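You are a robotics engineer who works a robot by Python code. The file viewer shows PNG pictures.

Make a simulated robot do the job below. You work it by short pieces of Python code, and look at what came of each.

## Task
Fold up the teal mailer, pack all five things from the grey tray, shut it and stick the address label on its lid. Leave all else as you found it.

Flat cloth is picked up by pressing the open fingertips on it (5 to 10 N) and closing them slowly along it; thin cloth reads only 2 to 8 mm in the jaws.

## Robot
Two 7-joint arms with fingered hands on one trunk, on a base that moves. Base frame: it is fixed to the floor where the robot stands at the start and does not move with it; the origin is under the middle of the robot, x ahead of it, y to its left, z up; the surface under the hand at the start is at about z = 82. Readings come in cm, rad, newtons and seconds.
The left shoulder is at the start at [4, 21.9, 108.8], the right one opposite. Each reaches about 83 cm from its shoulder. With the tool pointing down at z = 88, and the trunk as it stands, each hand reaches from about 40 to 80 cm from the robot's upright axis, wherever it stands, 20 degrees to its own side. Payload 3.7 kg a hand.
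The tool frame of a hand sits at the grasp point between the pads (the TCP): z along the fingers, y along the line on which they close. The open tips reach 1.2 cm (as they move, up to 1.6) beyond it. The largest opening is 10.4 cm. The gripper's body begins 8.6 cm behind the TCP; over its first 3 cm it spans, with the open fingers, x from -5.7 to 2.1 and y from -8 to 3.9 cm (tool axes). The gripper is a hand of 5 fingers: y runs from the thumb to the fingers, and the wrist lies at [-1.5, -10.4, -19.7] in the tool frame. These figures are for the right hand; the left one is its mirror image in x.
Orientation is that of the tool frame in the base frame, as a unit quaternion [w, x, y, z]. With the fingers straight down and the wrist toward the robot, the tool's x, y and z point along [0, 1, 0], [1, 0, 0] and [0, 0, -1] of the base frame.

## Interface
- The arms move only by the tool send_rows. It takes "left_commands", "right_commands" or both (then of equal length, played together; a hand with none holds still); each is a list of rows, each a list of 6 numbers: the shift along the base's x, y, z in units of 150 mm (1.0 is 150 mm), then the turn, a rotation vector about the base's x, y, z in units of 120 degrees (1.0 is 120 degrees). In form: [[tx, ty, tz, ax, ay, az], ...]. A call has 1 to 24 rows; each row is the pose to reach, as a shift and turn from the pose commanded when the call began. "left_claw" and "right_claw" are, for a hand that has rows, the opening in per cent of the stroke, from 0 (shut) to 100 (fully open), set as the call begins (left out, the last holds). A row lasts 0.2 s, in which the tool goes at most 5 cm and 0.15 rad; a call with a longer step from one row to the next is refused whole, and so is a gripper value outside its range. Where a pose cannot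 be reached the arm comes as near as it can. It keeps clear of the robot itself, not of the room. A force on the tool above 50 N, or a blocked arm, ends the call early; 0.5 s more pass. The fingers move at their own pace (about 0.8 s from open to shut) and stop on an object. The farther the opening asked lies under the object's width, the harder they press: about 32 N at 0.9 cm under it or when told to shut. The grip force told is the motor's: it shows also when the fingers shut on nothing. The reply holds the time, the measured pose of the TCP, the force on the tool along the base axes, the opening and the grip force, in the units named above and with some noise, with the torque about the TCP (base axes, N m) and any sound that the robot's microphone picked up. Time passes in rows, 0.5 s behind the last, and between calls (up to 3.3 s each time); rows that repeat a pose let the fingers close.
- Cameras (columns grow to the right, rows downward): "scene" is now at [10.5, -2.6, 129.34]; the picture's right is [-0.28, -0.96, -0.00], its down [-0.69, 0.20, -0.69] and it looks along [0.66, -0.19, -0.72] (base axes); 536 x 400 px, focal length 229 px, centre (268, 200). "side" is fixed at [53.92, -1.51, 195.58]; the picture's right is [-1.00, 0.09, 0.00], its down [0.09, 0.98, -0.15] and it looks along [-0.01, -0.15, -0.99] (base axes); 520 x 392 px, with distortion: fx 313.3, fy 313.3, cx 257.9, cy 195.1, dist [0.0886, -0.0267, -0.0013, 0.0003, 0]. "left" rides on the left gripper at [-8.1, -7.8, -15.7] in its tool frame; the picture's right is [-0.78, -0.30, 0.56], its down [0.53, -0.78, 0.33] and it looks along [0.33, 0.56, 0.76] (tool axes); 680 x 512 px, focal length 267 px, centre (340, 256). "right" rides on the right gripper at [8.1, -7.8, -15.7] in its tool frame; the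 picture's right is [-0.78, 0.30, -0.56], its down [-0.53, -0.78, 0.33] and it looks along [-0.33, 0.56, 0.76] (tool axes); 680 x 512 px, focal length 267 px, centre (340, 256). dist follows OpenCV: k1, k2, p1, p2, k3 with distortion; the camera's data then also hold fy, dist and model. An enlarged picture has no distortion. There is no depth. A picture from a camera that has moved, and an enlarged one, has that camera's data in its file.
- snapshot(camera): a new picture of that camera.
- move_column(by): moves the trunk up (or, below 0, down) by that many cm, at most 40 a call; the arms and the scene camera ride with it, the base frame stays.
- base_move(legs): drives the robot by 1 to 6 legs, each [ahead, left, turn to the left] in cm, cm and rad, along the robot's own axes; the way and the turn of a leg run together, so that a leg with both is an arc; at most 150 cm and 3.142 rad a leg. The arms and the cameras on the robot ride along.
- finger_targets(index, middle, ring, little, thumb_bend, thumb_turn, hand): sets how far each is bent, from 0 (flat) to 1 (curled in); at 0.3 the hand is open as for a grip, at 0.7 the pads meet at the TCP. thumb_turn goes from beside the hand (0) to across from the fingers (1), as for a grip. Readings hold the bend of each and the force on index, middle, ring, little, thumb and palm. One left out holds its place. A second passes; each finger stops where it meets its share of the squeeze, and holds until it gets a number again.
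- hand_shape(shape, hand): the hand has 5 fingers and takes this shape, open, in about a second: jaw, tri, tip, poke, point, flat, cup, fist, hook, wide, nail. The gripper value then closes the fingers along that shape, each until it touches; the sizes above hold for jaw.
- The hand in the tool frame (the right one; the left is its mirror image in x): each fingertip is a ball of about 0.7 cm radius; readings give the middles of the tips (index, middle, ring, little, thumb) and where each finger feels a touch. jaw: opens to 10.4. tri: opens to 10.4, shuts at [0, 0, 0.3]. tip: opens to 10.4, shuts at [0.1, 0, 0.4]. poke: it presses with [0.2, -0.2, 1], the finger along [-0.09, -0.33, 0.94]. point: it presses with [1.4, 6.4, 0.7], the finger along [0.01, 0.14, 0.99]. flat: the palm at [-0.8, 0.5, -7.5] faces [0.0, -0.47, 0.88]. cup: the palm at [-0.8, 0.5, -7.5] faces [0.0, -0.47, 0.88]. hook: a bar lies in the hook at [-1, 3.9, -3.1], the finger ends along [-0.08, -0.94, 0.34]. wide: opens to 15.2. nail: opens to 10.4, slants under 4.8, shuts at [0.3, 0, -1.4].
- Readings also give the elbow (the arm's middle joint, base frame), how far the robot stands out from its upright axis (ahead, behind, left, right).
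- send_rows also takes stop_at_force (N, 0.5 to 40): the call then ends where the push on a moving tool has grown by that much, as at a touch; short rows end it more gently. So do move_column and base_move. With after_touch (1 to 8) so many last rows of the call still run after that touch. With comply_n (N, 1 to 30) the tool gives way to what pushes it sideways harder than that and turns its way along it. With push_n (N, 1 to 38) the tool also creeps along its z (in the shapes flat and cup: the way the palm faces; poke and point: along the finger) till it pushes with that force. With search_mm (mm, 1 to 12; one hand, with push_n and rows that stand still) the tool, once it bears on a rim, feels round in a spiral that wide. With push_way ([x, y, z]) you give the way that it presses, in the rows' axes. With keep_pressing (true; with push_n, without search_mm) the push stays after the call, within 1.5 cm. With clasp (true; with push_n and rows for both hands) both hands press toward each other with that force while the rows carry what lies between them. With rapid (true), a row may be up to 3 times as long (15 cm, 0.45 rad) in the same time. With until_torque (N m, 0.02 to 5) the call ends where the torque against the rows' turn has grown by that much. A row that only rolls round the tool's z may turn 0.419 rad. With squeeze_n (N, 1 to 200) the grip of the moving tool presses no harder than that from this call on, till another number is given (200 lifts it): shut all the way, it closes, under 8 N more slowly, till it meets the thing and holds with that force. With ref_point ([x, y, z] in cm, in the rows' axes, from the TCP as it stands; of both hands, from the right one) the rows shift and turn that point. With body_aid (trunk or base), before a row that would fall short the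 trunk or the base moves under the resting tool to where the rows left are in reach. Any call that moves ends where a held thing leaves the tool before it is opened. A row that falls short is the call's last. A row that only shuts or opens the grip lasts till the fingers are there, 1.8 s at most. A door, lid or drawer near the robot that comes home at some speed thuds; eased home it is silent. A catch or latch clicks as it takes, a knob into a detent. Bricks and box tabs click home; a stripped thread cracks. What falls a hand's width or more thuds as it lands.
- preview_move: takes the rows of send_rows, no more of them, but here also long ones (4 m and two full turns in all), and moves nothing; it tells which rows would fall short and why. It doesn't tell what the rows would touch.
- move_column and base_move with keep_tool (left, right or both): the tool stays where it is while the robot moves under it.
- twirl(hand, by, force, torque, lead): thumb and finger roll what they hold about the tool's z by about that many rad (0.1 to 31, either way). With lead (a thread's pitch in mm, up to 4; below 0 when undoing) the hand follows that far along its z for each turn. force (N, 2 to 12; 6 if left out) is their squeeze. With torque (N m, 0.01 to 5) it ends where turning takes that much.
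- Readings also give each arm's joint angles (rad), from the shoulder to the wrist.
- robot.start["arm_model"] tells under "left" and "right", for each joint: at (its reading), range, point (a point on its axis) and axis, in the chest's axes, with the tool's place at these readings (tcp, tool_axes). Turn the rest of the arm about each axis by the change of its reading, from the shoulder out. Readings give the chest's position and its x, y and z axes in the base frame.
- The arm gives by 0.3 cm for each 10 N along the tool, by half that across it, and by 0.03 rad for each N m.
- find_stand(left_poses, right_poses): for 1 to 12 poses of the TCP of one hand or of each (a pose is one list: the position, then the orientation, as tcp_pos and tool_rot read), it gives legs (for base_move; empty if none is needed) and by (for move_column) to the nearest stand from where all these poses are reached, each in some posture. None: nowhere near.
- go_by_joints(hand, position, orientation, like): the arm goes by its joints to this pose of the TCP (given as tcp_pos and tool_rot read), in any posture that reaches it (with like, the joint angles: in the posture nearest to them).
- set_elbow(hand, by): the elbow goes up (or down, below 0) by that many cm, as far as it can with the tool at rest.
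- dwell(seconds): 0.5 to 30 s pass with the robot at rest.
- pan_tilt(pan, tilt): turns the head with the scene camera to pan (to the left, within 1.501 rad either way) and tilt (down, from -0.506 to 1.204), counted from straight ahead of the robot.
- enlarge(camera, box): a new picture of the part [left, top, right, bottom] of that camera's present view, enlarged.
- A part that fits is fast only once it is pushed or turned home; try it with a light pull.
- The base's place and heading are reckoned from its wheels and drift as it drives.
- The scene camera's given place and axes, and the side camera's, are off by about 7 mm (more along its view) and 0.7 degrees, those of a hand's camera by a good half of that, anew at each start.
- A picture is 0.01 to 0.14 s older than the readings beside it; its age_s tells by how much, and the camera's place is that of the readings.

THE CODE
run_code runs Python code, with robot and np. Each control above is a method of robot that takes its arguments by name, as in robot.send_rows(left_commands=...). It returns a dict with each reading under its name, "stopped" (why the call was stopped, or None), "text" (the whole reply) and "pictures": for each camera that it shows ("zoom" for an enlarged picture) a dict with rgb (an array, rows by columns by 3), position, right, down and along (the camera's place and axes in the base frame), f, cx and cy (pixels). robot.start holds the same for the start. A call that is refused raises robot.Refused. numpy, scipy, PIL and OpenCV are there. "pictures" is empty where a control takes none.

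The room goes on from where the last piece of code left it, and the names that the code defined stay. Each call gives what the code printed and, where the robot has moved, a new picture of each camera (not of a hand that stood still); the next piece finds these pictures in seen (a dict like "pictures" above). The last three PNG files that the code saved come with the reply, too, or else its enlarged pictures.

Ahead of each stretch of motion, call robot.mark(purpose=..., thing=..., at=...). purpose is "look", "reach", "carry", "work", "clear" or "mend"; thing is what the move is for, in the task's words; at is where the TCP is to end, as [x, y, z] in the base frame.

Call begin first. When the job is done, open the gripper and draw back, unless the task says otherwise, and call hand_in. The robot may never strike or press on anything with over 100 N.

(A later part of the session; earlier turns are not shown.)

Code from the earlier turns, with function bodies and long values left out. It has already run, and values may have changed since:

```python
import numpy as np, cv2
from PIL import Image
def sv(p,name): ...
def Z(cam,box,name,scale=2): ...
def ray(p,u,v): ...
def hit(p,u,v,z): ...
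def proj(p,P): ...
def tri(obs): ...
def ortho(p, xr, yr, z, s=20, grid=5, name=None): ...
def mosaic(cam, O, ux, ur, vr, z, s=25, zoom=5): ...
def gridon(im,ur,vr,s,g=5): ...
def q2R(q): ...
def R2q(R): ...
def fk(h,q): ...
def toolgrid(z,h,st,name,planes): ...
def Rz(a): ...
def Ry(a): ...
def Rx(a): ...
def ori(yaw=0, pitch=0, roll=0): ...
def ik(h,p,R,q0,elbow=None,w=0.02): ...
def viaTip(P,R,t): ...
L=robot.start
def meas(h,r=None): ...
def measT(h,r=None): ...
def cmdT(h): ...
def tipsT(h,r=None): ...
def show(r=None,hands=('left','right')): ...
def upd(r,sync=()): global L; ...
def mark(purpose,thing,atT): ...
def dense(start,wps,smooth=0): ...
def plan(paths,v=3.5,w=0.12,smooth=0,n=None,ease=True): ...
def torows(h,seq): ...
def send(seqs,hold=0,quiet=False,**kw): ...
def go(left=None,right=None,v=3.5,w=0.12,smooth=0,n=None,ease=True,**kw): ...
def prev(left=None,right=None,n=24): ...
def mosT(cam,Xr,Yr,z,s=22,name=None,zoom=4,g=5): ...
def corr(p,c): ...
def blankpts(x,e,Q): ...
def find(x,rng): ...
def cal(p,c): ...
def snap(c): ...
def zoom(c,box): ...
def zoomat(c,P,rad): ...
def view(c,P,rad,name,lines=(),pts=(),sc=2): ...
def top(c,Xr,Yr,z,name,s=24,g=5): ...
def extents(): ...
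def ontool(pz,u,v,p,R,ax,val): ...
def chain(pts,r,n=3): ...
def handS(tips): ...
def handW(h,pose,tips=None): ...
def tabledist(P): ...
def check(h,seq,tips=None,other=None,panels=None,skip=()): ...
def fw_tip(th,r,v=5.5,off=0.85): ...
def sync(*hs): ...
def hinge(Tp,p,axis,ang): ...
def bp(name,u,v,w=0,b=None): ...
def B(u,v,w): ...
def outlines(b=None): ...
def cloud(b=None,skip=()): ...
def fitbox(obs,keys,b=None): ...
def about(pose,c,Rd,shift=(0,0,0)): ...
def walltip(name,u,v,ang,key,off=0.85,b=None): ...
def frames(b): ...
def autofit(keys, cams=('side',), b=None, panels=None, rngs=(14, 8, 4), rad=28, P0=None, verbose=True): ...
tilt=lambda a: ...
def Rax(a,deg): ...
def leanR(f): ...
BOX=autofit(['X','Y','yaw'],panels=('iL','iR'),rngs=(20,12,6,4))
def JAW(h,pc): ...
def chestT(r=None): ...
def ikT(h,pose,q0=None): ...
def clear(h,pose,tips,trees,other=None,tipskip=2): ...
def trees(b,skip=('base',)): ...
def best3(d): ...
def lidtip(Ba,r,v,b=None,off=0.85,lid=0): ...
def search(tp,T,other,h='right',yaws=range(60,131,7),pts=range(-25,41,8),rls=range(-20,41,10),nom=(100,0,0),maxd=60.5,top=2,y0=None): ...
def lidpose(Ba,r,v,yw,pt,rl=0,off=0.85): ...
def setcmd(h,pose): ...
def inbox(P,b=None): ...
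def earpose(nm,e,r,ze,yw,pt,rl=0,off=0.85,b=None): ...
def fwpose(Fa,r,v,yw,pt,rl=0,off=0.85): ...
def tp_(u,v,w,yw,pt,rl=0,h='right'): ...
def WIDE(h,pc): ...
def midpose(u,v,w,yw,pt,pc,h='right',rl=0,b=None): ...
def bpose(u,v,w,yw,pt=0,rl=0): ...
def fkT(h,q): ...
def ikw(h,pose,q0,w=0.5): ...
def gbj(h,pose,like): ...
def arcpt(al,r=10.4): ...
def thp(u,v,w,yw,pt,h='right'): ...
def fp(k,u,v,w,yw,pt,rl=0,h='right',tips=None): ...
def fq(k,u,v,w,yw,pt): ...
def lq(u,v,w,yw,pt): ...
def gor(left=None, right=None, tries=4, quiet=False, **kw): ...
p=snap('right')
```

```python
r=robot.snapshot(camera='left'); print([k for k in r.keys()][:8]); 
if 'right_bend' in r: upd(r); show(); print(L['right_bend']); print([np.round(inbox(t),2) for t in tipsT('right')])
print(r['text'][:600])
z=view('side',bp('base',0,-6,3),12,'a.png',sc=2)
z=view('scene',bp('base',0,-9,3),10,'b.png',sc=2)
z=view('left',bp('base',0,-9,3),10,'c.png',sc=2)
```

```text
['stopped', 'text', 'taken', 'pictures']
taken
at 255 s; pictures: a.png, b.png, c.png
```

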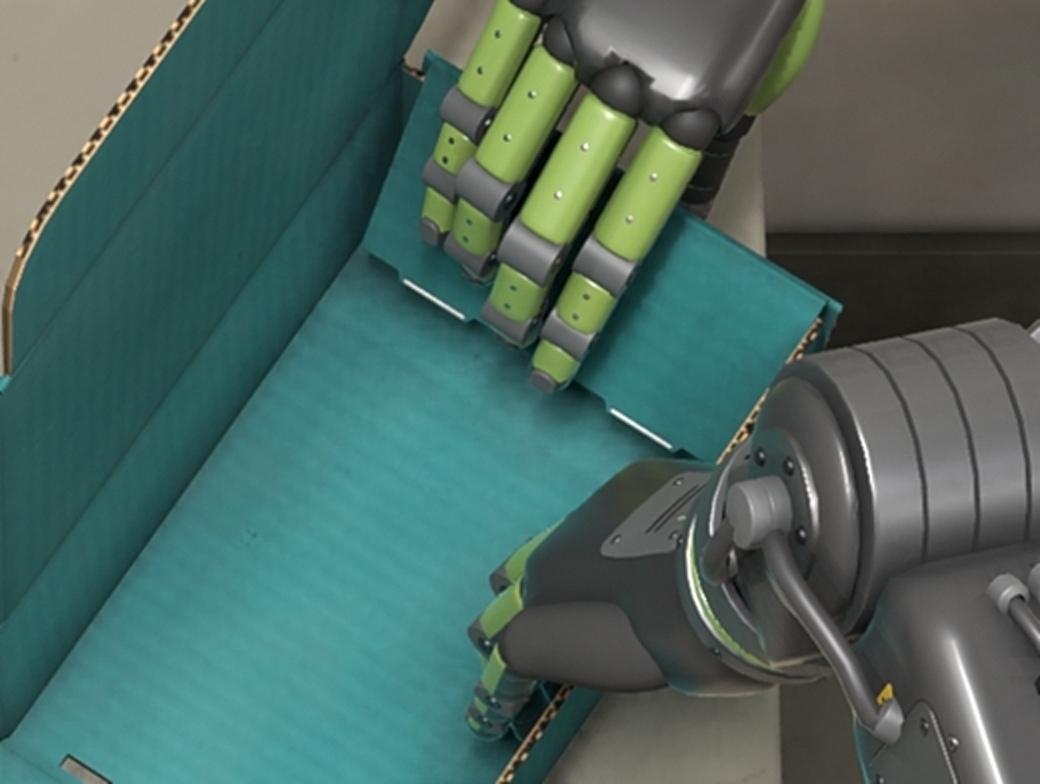

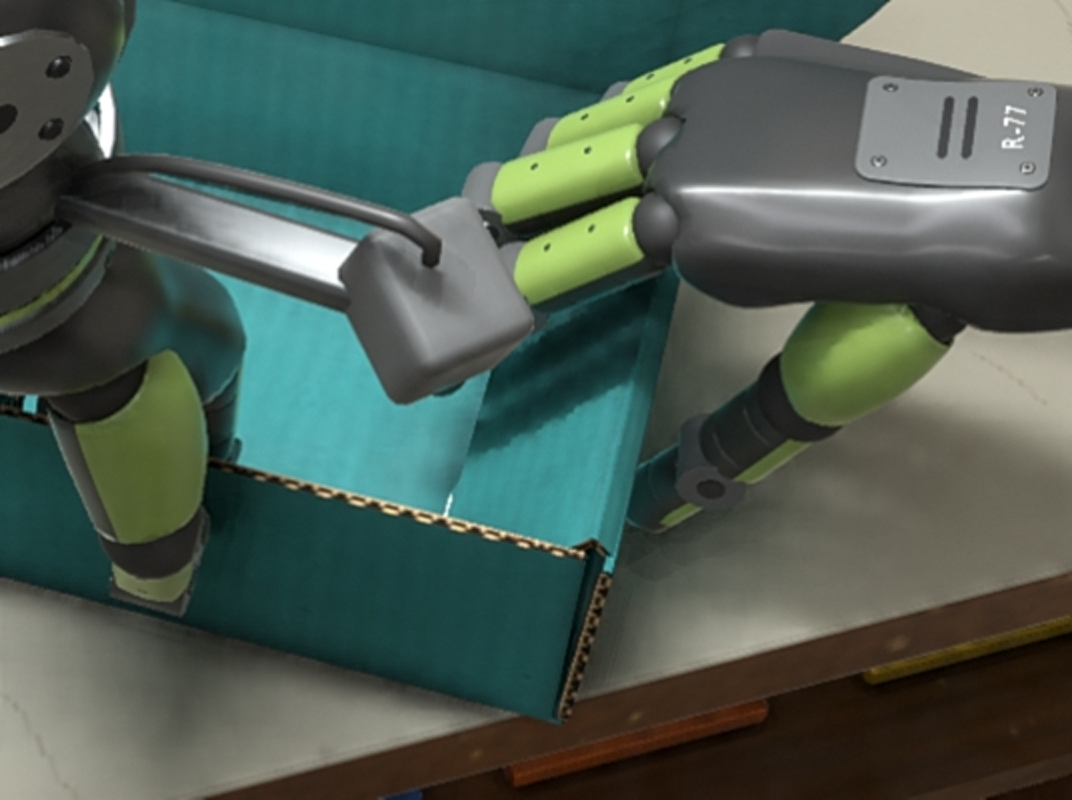

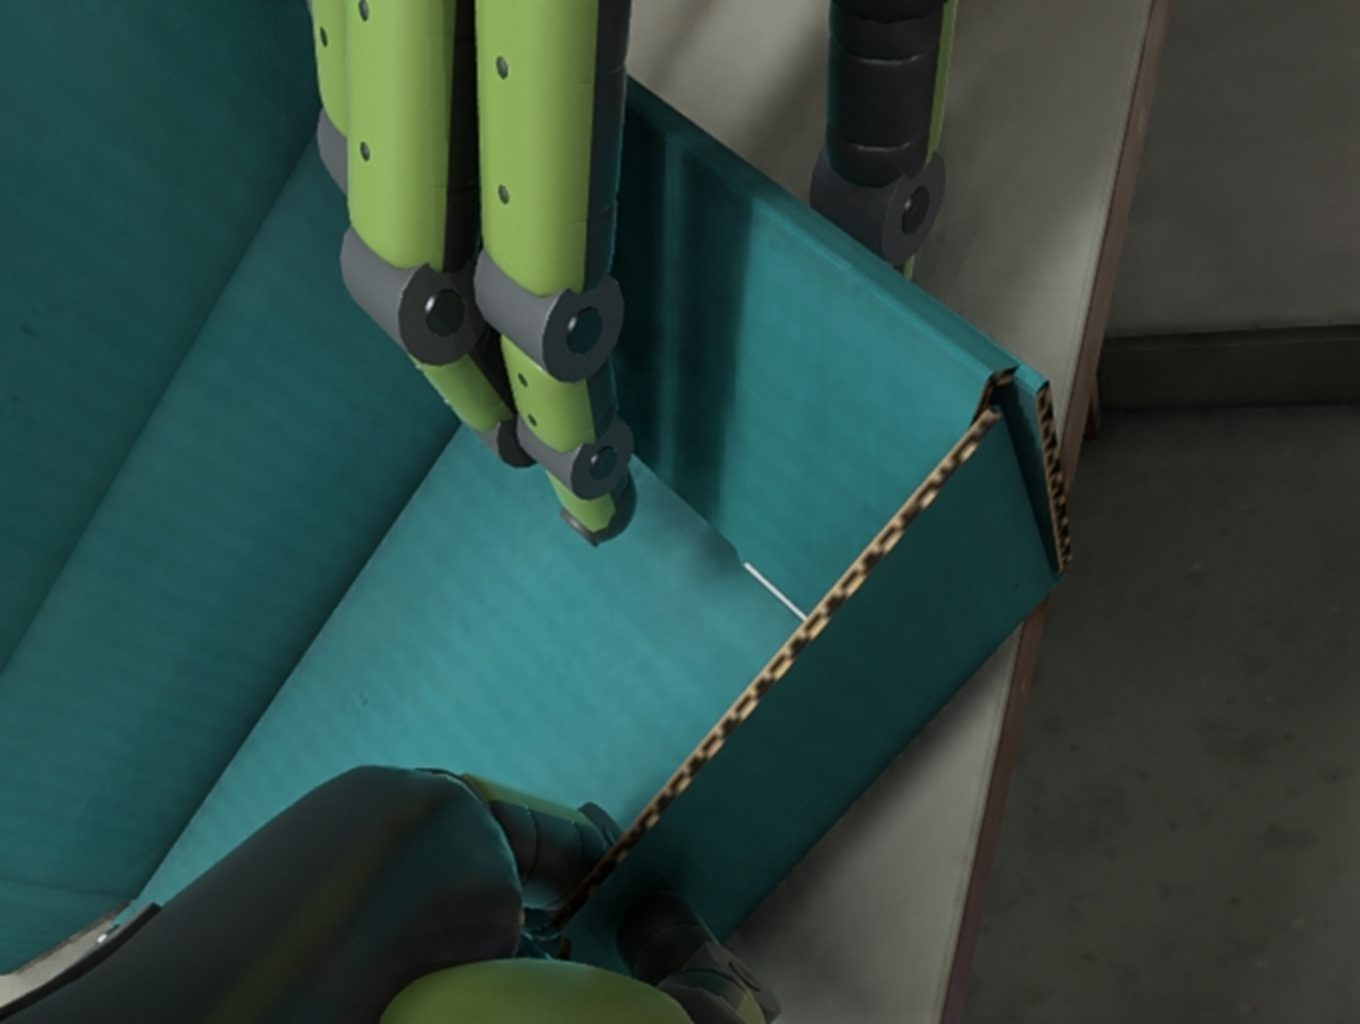

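```python
def snd(r=None):
    r=r or L
    return [l for l in r['text'].split('\n') if any(k in l.lower() for k in ('sound','click','heard','thud','micro'))]
r=upd(robot.finger_targets(index=.72,middle=.72,ring=.68,little=.55,hand='right')); show()
print([np.round(inbox(t),2) for t in tipsT('right')]); print(L['right_bend']); print(snd())
z=view('side',bp('base',0,-6,3),12,'a.png',sc=2)
z=view('scene',bp('base',0,-9,3),10,'b.png',sc=2)
z=view('left',bp('base',0,-9,3),10,'c.png',sc=2)
```

```text
t 256.4 stopped: None | chest [-10.8 -29.5 118.1]
  left T [ 33.54 -40.85  85.52] dcmd [-0.08 -0.06  0.31] drot 0.010 F [-0.3  2.1  7.5] w 2.46 ff [2.8, 7.0, 0.0, 0.0, 3.7, 0.1] elb [ 23. -11. 109.] q [ 1.26 -0.03 -1.49  1.27  1.12 -1.34  0.51]
  right T [ 36.72 -56.38  85.11] dcmd [ 0.07 -0.04  0.07] drot 0.006 F [ 1.   0.5 -0.5] w 1.53 ff [1.9, 2.2, 0.0, 0.1, 2.3, 0.1] elb [ -1. -73.  95.] q [ 0.2   0.72 -0.06  1.62  1.6  -1.13 -1.03]
  > left_touch: [[-0.84, 5.54, 0.52], [0.71, 5.85, 1.11], -, -, [-1.21, 3.96, -2.84]]
  > right_touch: [[0.75, 0.67, 0.22], [-1.09, 0.73, 0.27], -, -, [1.07, -1.18, 0.93]]
[array([-0.92, -9.62,  2.97]), array([ 0.92, -9.63,  3.14]), array([ 2.73, -9.09,  3.28]), array([ 4.18, -8.67,  5.09]), array([ -1.11, -12.25,   1.62])]
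[0.66, 0.67, 0.61, 0.55, 0.73, 0.95]
[]
at 257 s; pictures: scene, right, side, a.png, b.png, c.png
```

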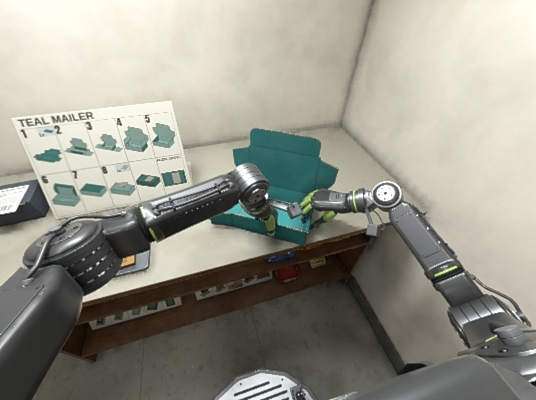

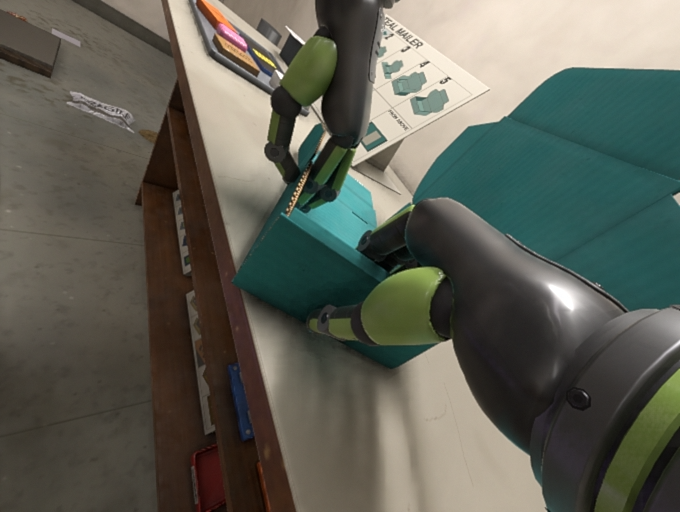

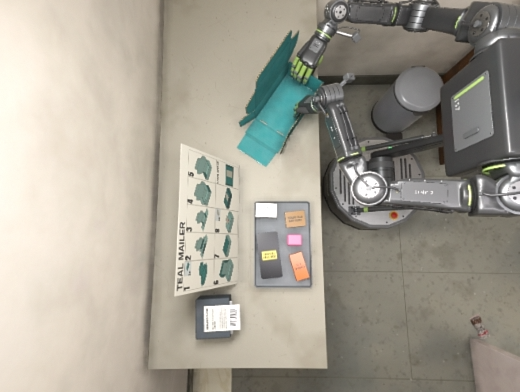

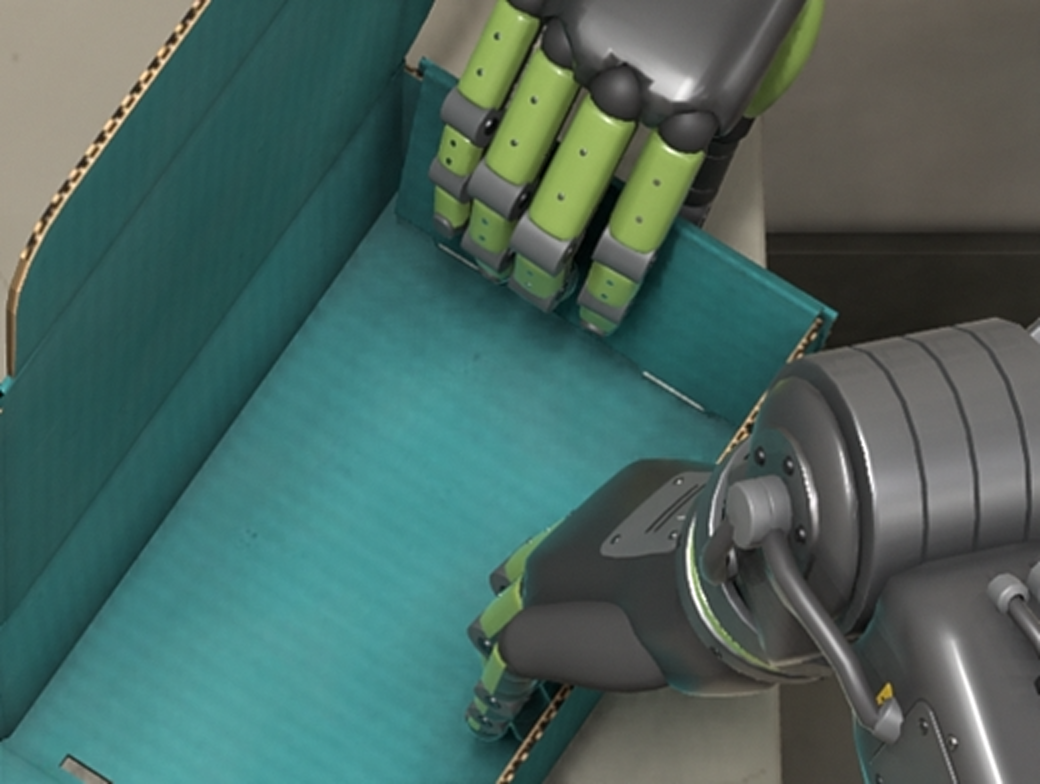

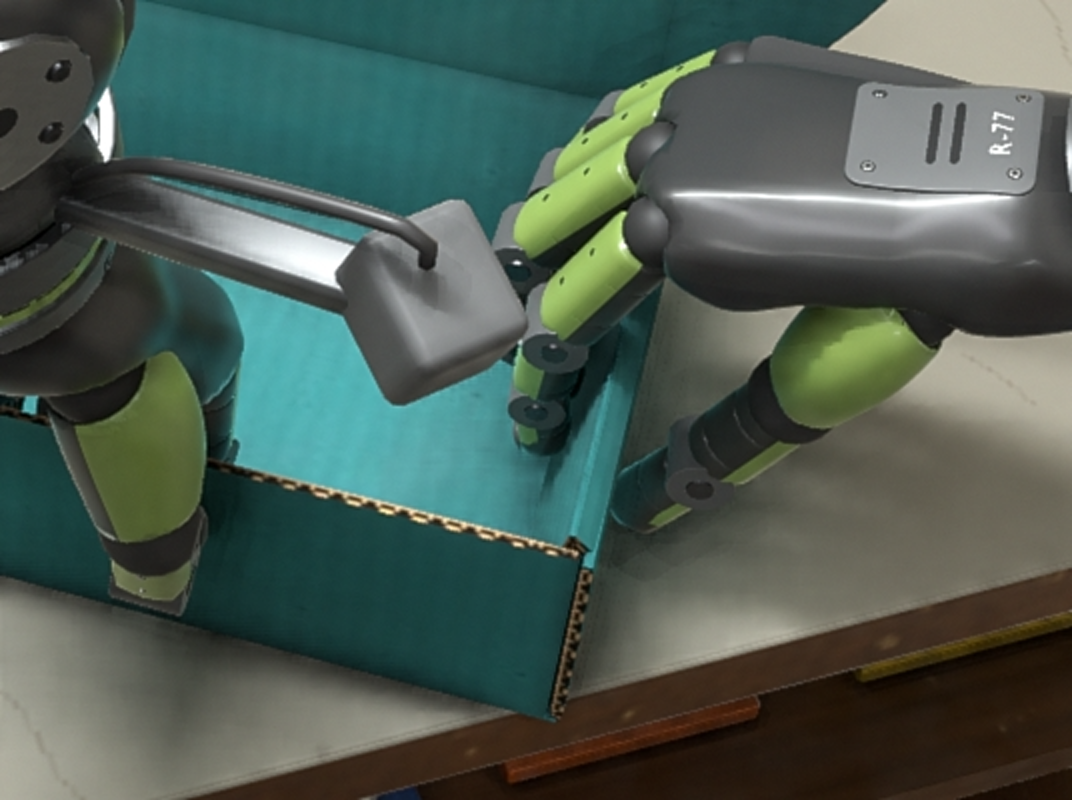

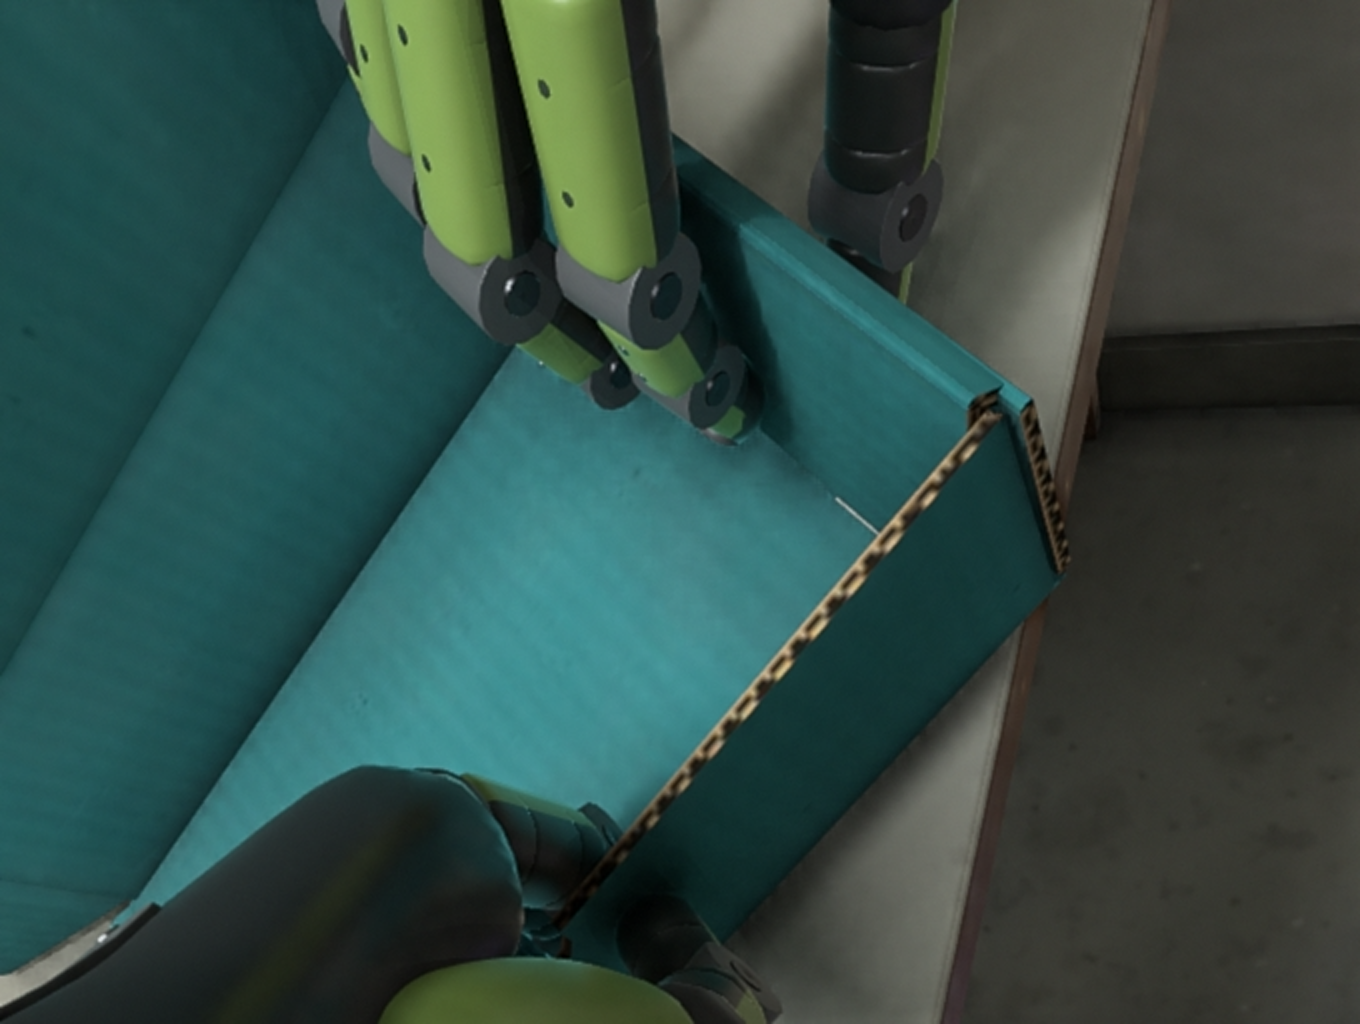

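```python
r=upd(robot.finger_targets(index=.80,middle=.80,ring=.72,little=.55,hand='right')); show()
print([np.round(inbox(t),2) for t in tipsT('right')]); print(L['right_bend']); print(snd()); print(L['text'][-400:])
z=view('side',bp('base',0,-9,3),9,'a.png',sc=2)
z=view('scene',bp('base',0,-9,3),10,'b.png',sc=2)
z=view('left',bp('base',0,-9,3),10,'c.png',sc=2)
```

```text
t 257.4 stopped: None | chest [-10.8 -29.6 118.1]
  left T [ 33.71 -41.02  85.47] dcmd [ 0.09 -0.23  0.26] drot 0.013 F [-0.8 -1.2  7. ] w 2.48 ff [3.4, 7.0, 0.1, 0.1, 3.6, 0.0] elb [ 23. -11. 109.] q [ 1.26 -0.03 -1.49  1.27  1.12 -1.34  0.5 ]
  right T [ 36.68 -56.36  85.12] dcmd [ 0.03 -0.02  0.08] drot 0.009 F [1.2 2.7 1.6] w 1.27 ff [2.2, 2.1, 6.0, 0.0, 7.7, 0.0] elb [ -1. -72.  95.] q [ 0.2   0.72 -0.07  1.62  1.6  -1.13 -1.03]
  > left_touch: [[-0.66, 5.4, 0.36], [0.7, 5.93, 1.04], -, -, [-1.19, 3.9, -2.96]]
  > right_touch: [[0.63, -0.03, -0.03], [-1.08, -0.02, -0.24], [-2.69, 0.01, -0.39], -, [0.95, -1.55, 0.89]]
[array([ -0.83, -10.34,   3.05]), array([  0.91, -10.28,   3.15]), array([  2.45, -10.54,   3.28]), array([ 4.12, -8.66,  5.1 ]), array([ -1.29, -12.47,   1.46])]
[0.71, 0.72, 0.71, 0.55, 0.7, 0.95]
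[]
89]]
right_joint angles: [0.202, 0.724, -0.066, 1.616, 1.597, -1.134, -1.028]
right_elbow: [-7.11, -71.7, 95.24]
trunk travel left (down, up): [-41.8, 5.3]
robot x, y, heading: [-13.97, -28.42, -0.097]
stands out: [54.0, 33.1, 27.3, 49.8]
chest position: [-13.44, -28.46, 118.09]
chest axes: [[0.995, -0.0996, -0.0016], [0.0996, 0.995, 0.0016], [0.0014, -0.0017, 1.0]]
head pan, tilt: [-0.284, 0.806]
at 257 s; pictures: scene, side, a.png, b.png, c.png
```

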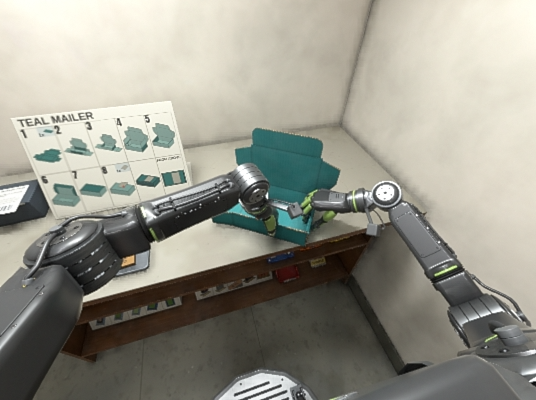

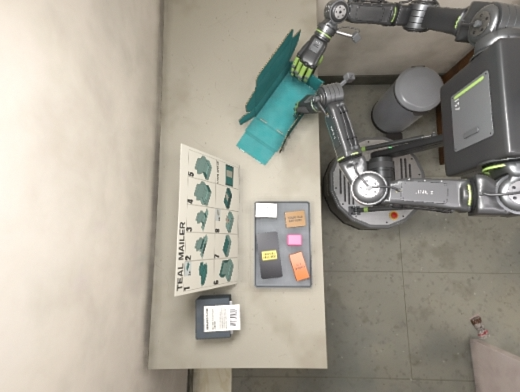

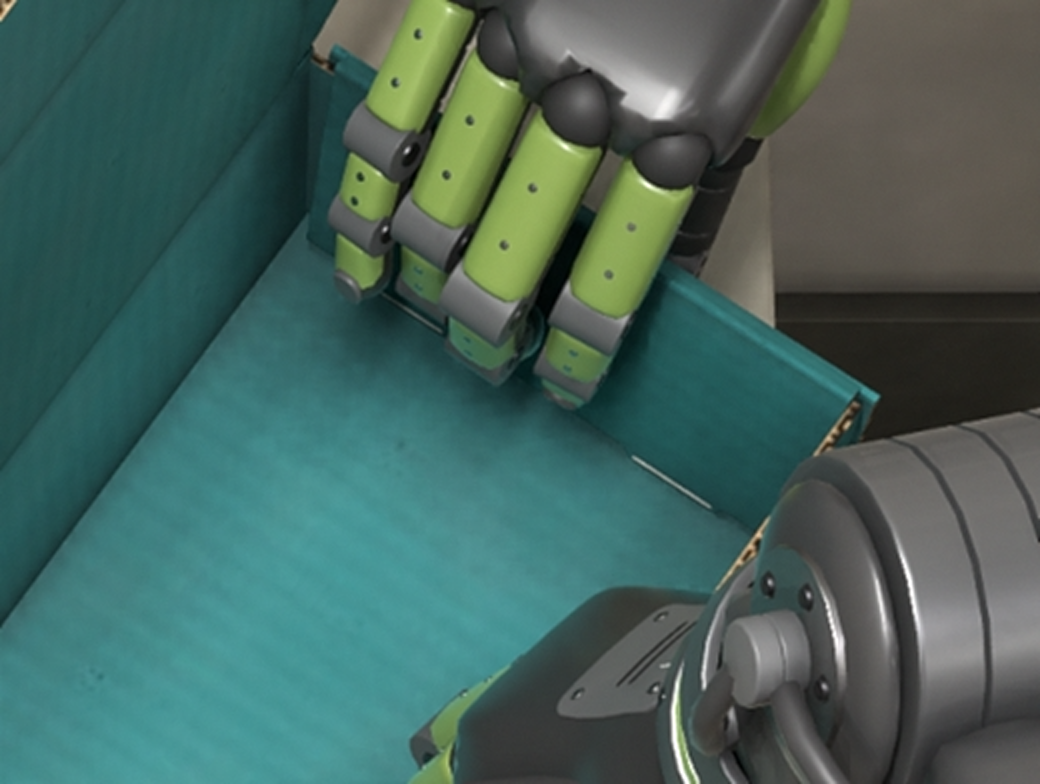

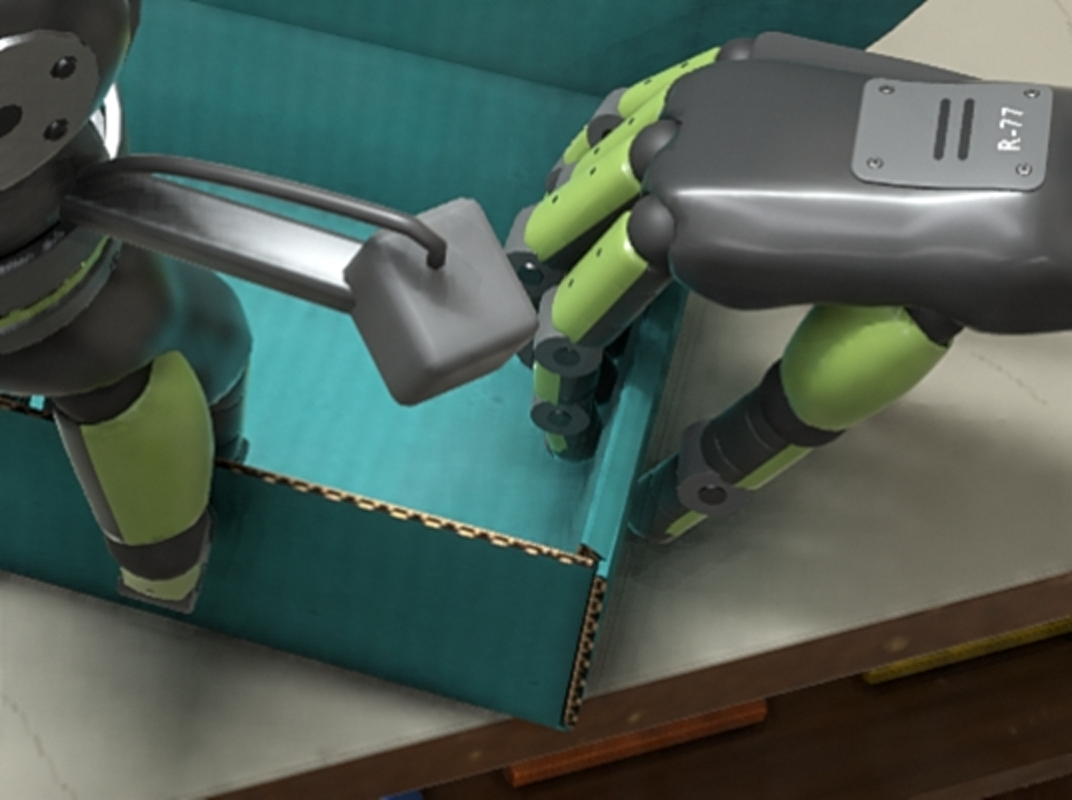

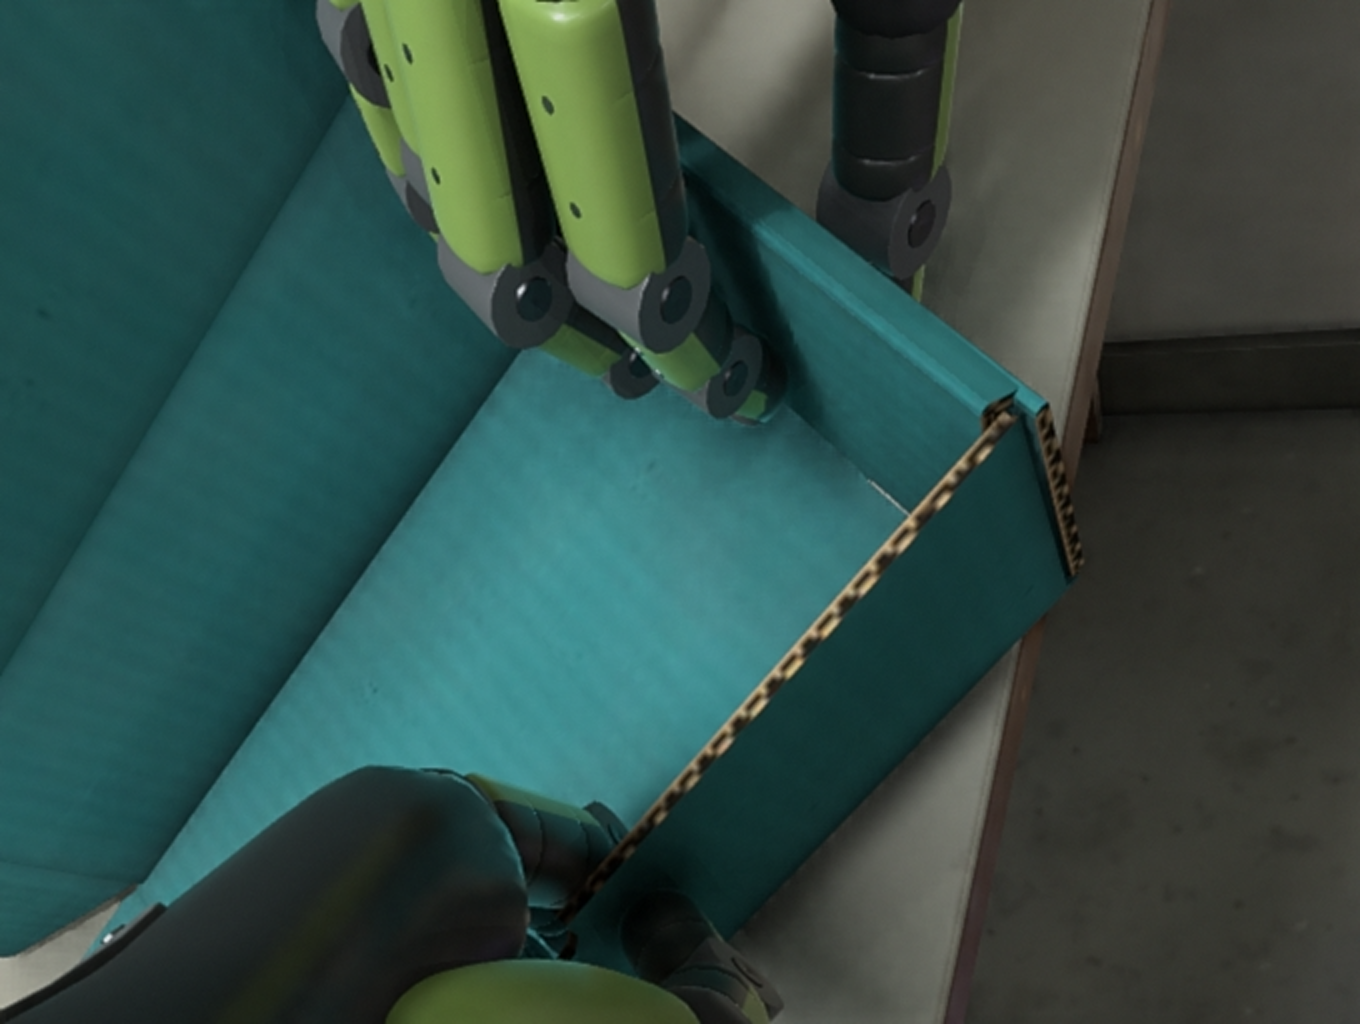

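```python
z=view('left',bp('base',-6,-11,5),3.5,'a.png',sc=2)
z=view('right',bp('base',-6.5,-11.3,4),4.5,'b.png',sc=2)
z=view('side',bp('base',0,-11,2),7,'c.png',sc=2)
```

```text
at 257 s; pictures: a.png, b.png, c.png
```

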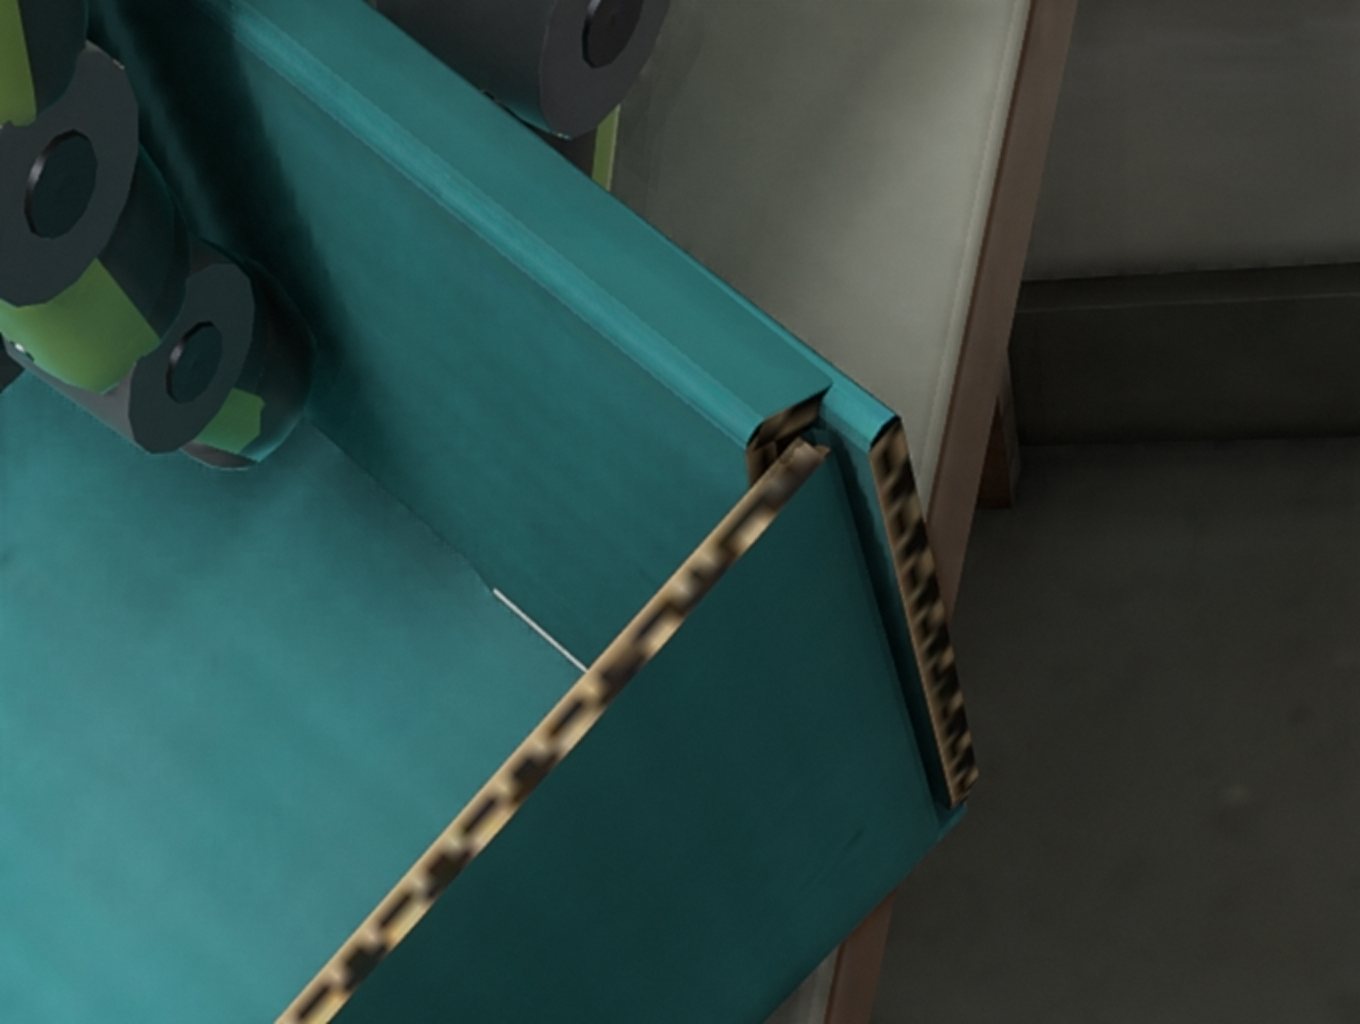

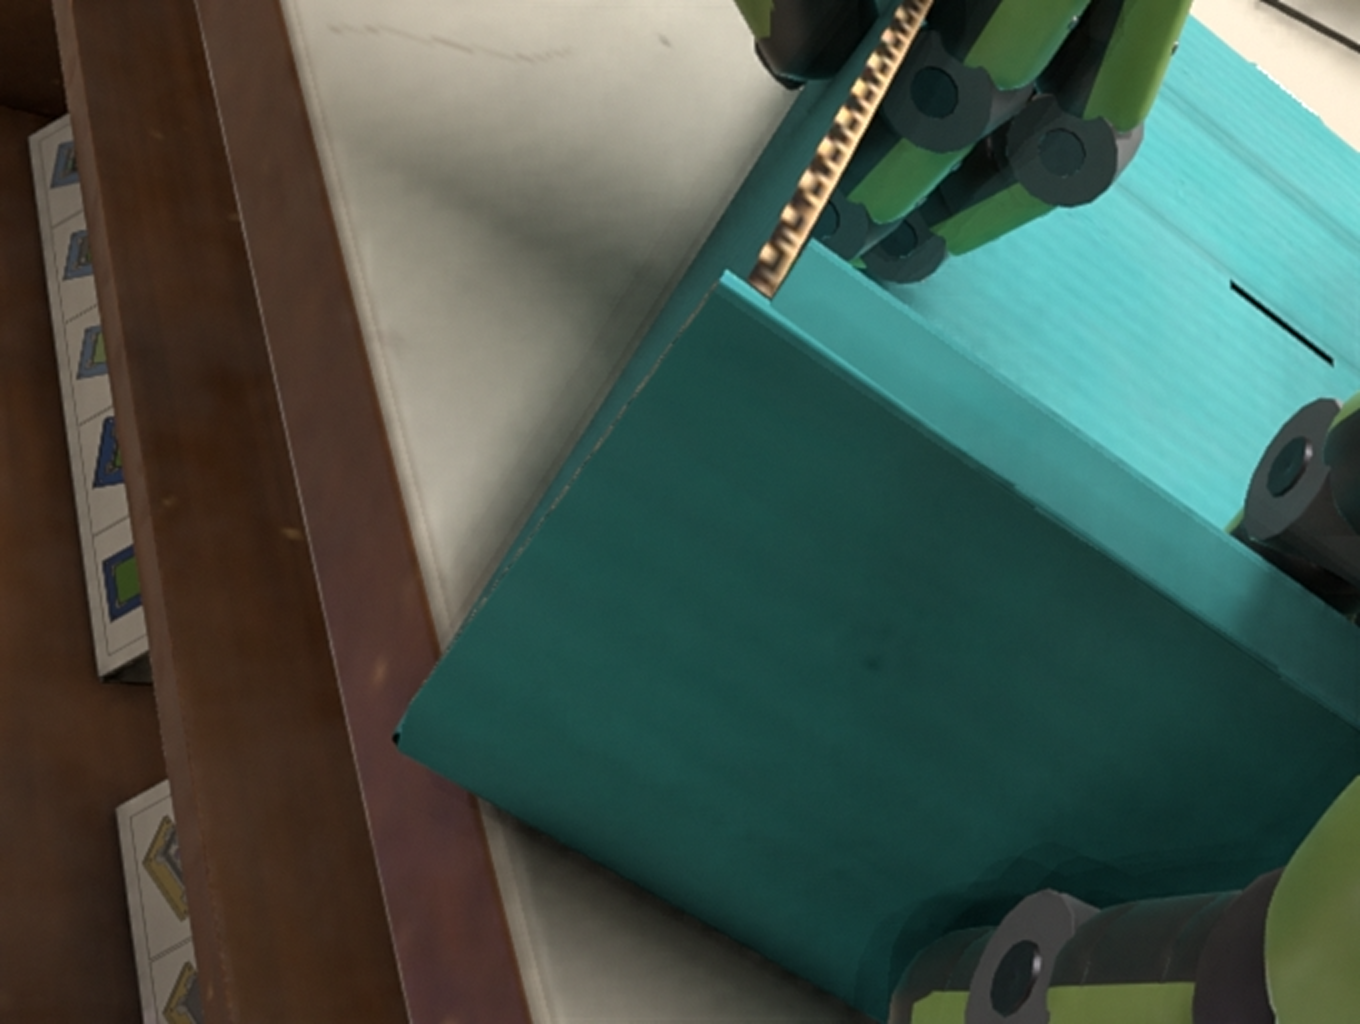

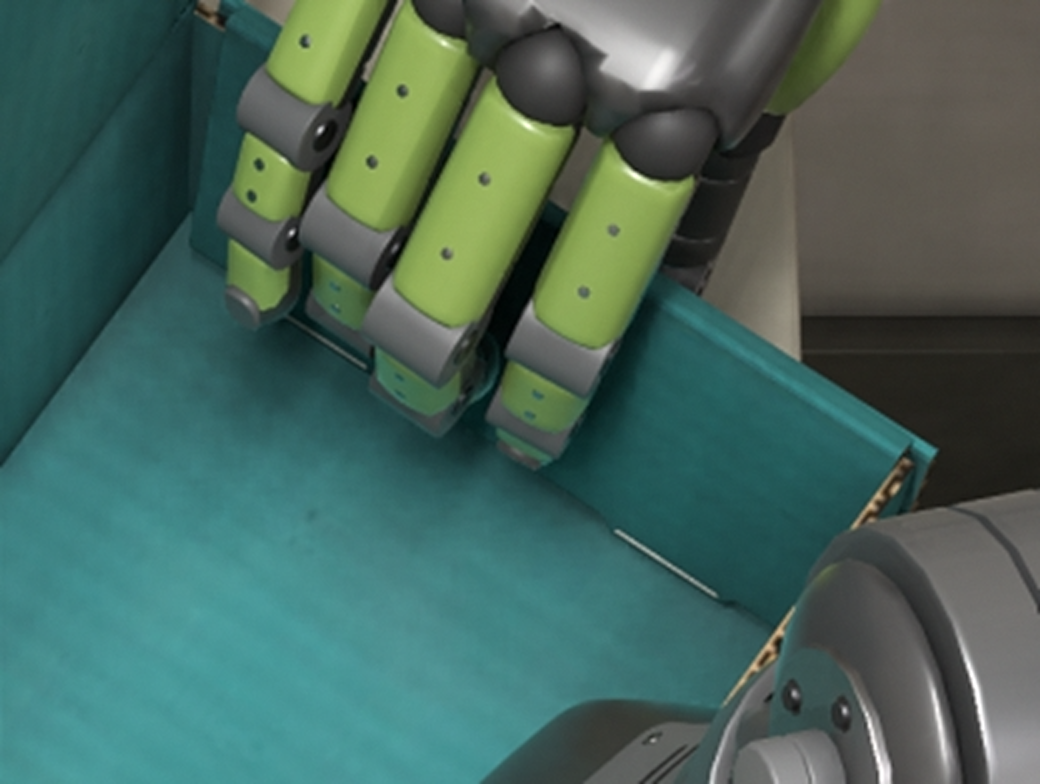

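```python
p,R=cmdT('right')
mark('work','right inner wall of the teal mailer',p+[0,0,-0.6])
r=go(right=[(p+[0,0,-0.6],R)],n=3,hold=1)
print([np.round(inbox(t),2) for t in tipsT('right')]); print(L['right_bend']); print(snd()); 
z=view('left',bp('base',-6,-11,5),3.5,'a.png',sc=2)
z=view('side',bp('base',0,-11,2),7,'c.png',sc=2)
```

```text
t 258.7 stopped: None | chest [-11.1 -29.4 118. ]
  left T [ 33.7  -41.01  85.48] dcmd [ 0.08 -0.22  0.27] drot 0.013 F [ 0.6 -0.7  7.1] w 2.49 ff [3.3, 7.4, 0.0, 0.0, 3.1, 0.0] elb [ 23. -11. 109.] q [ 1.26 -0.04 -1.49  1.26  1.12 -1.34  0.5 ]
  right T [ 36.6  -56.4   84.78] dcmd [-0.04 -0.06  0.34] drot 0.010 F [0.9 0.7 6.3] w 1.21 ff [1.8, 4.4, 3.7, 0.1, 8.4, 0.1] elb [ -1. -72.  95.] q [ 0.2   0.72 -0.07  1.61  1.6  -1.13 -1.04]
  > left_touch: [[-0.7, 5.41, 0.39], [0.71, 5.84, 1.01], -, -, [-1.18, 3.87, -3.0]]
  > right_touch: [[0.58, -0.01, -0.13], [-1.05, -0.04, -0.3], [-2.42, 0.07, -0.38], -, [1.12, -1.59, 0.89]]
  > right joints allow a turn about the tool's z of: [2.618, -2.443]
[array([ -0.85, -10.42,   2.72]), array([  0.82, -10.5 ,   2.83]), array([  2.35, -10.57,   2.85]), array([ 4.07, -8.73,  4.77]), array([ -1.32, -12.55,   1.12])]
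[0.72, 0.72, 0.71, 0.55, 0.7, 0.95]
[]
at 259 s; pictures: scene, side, a.png, c.png
```

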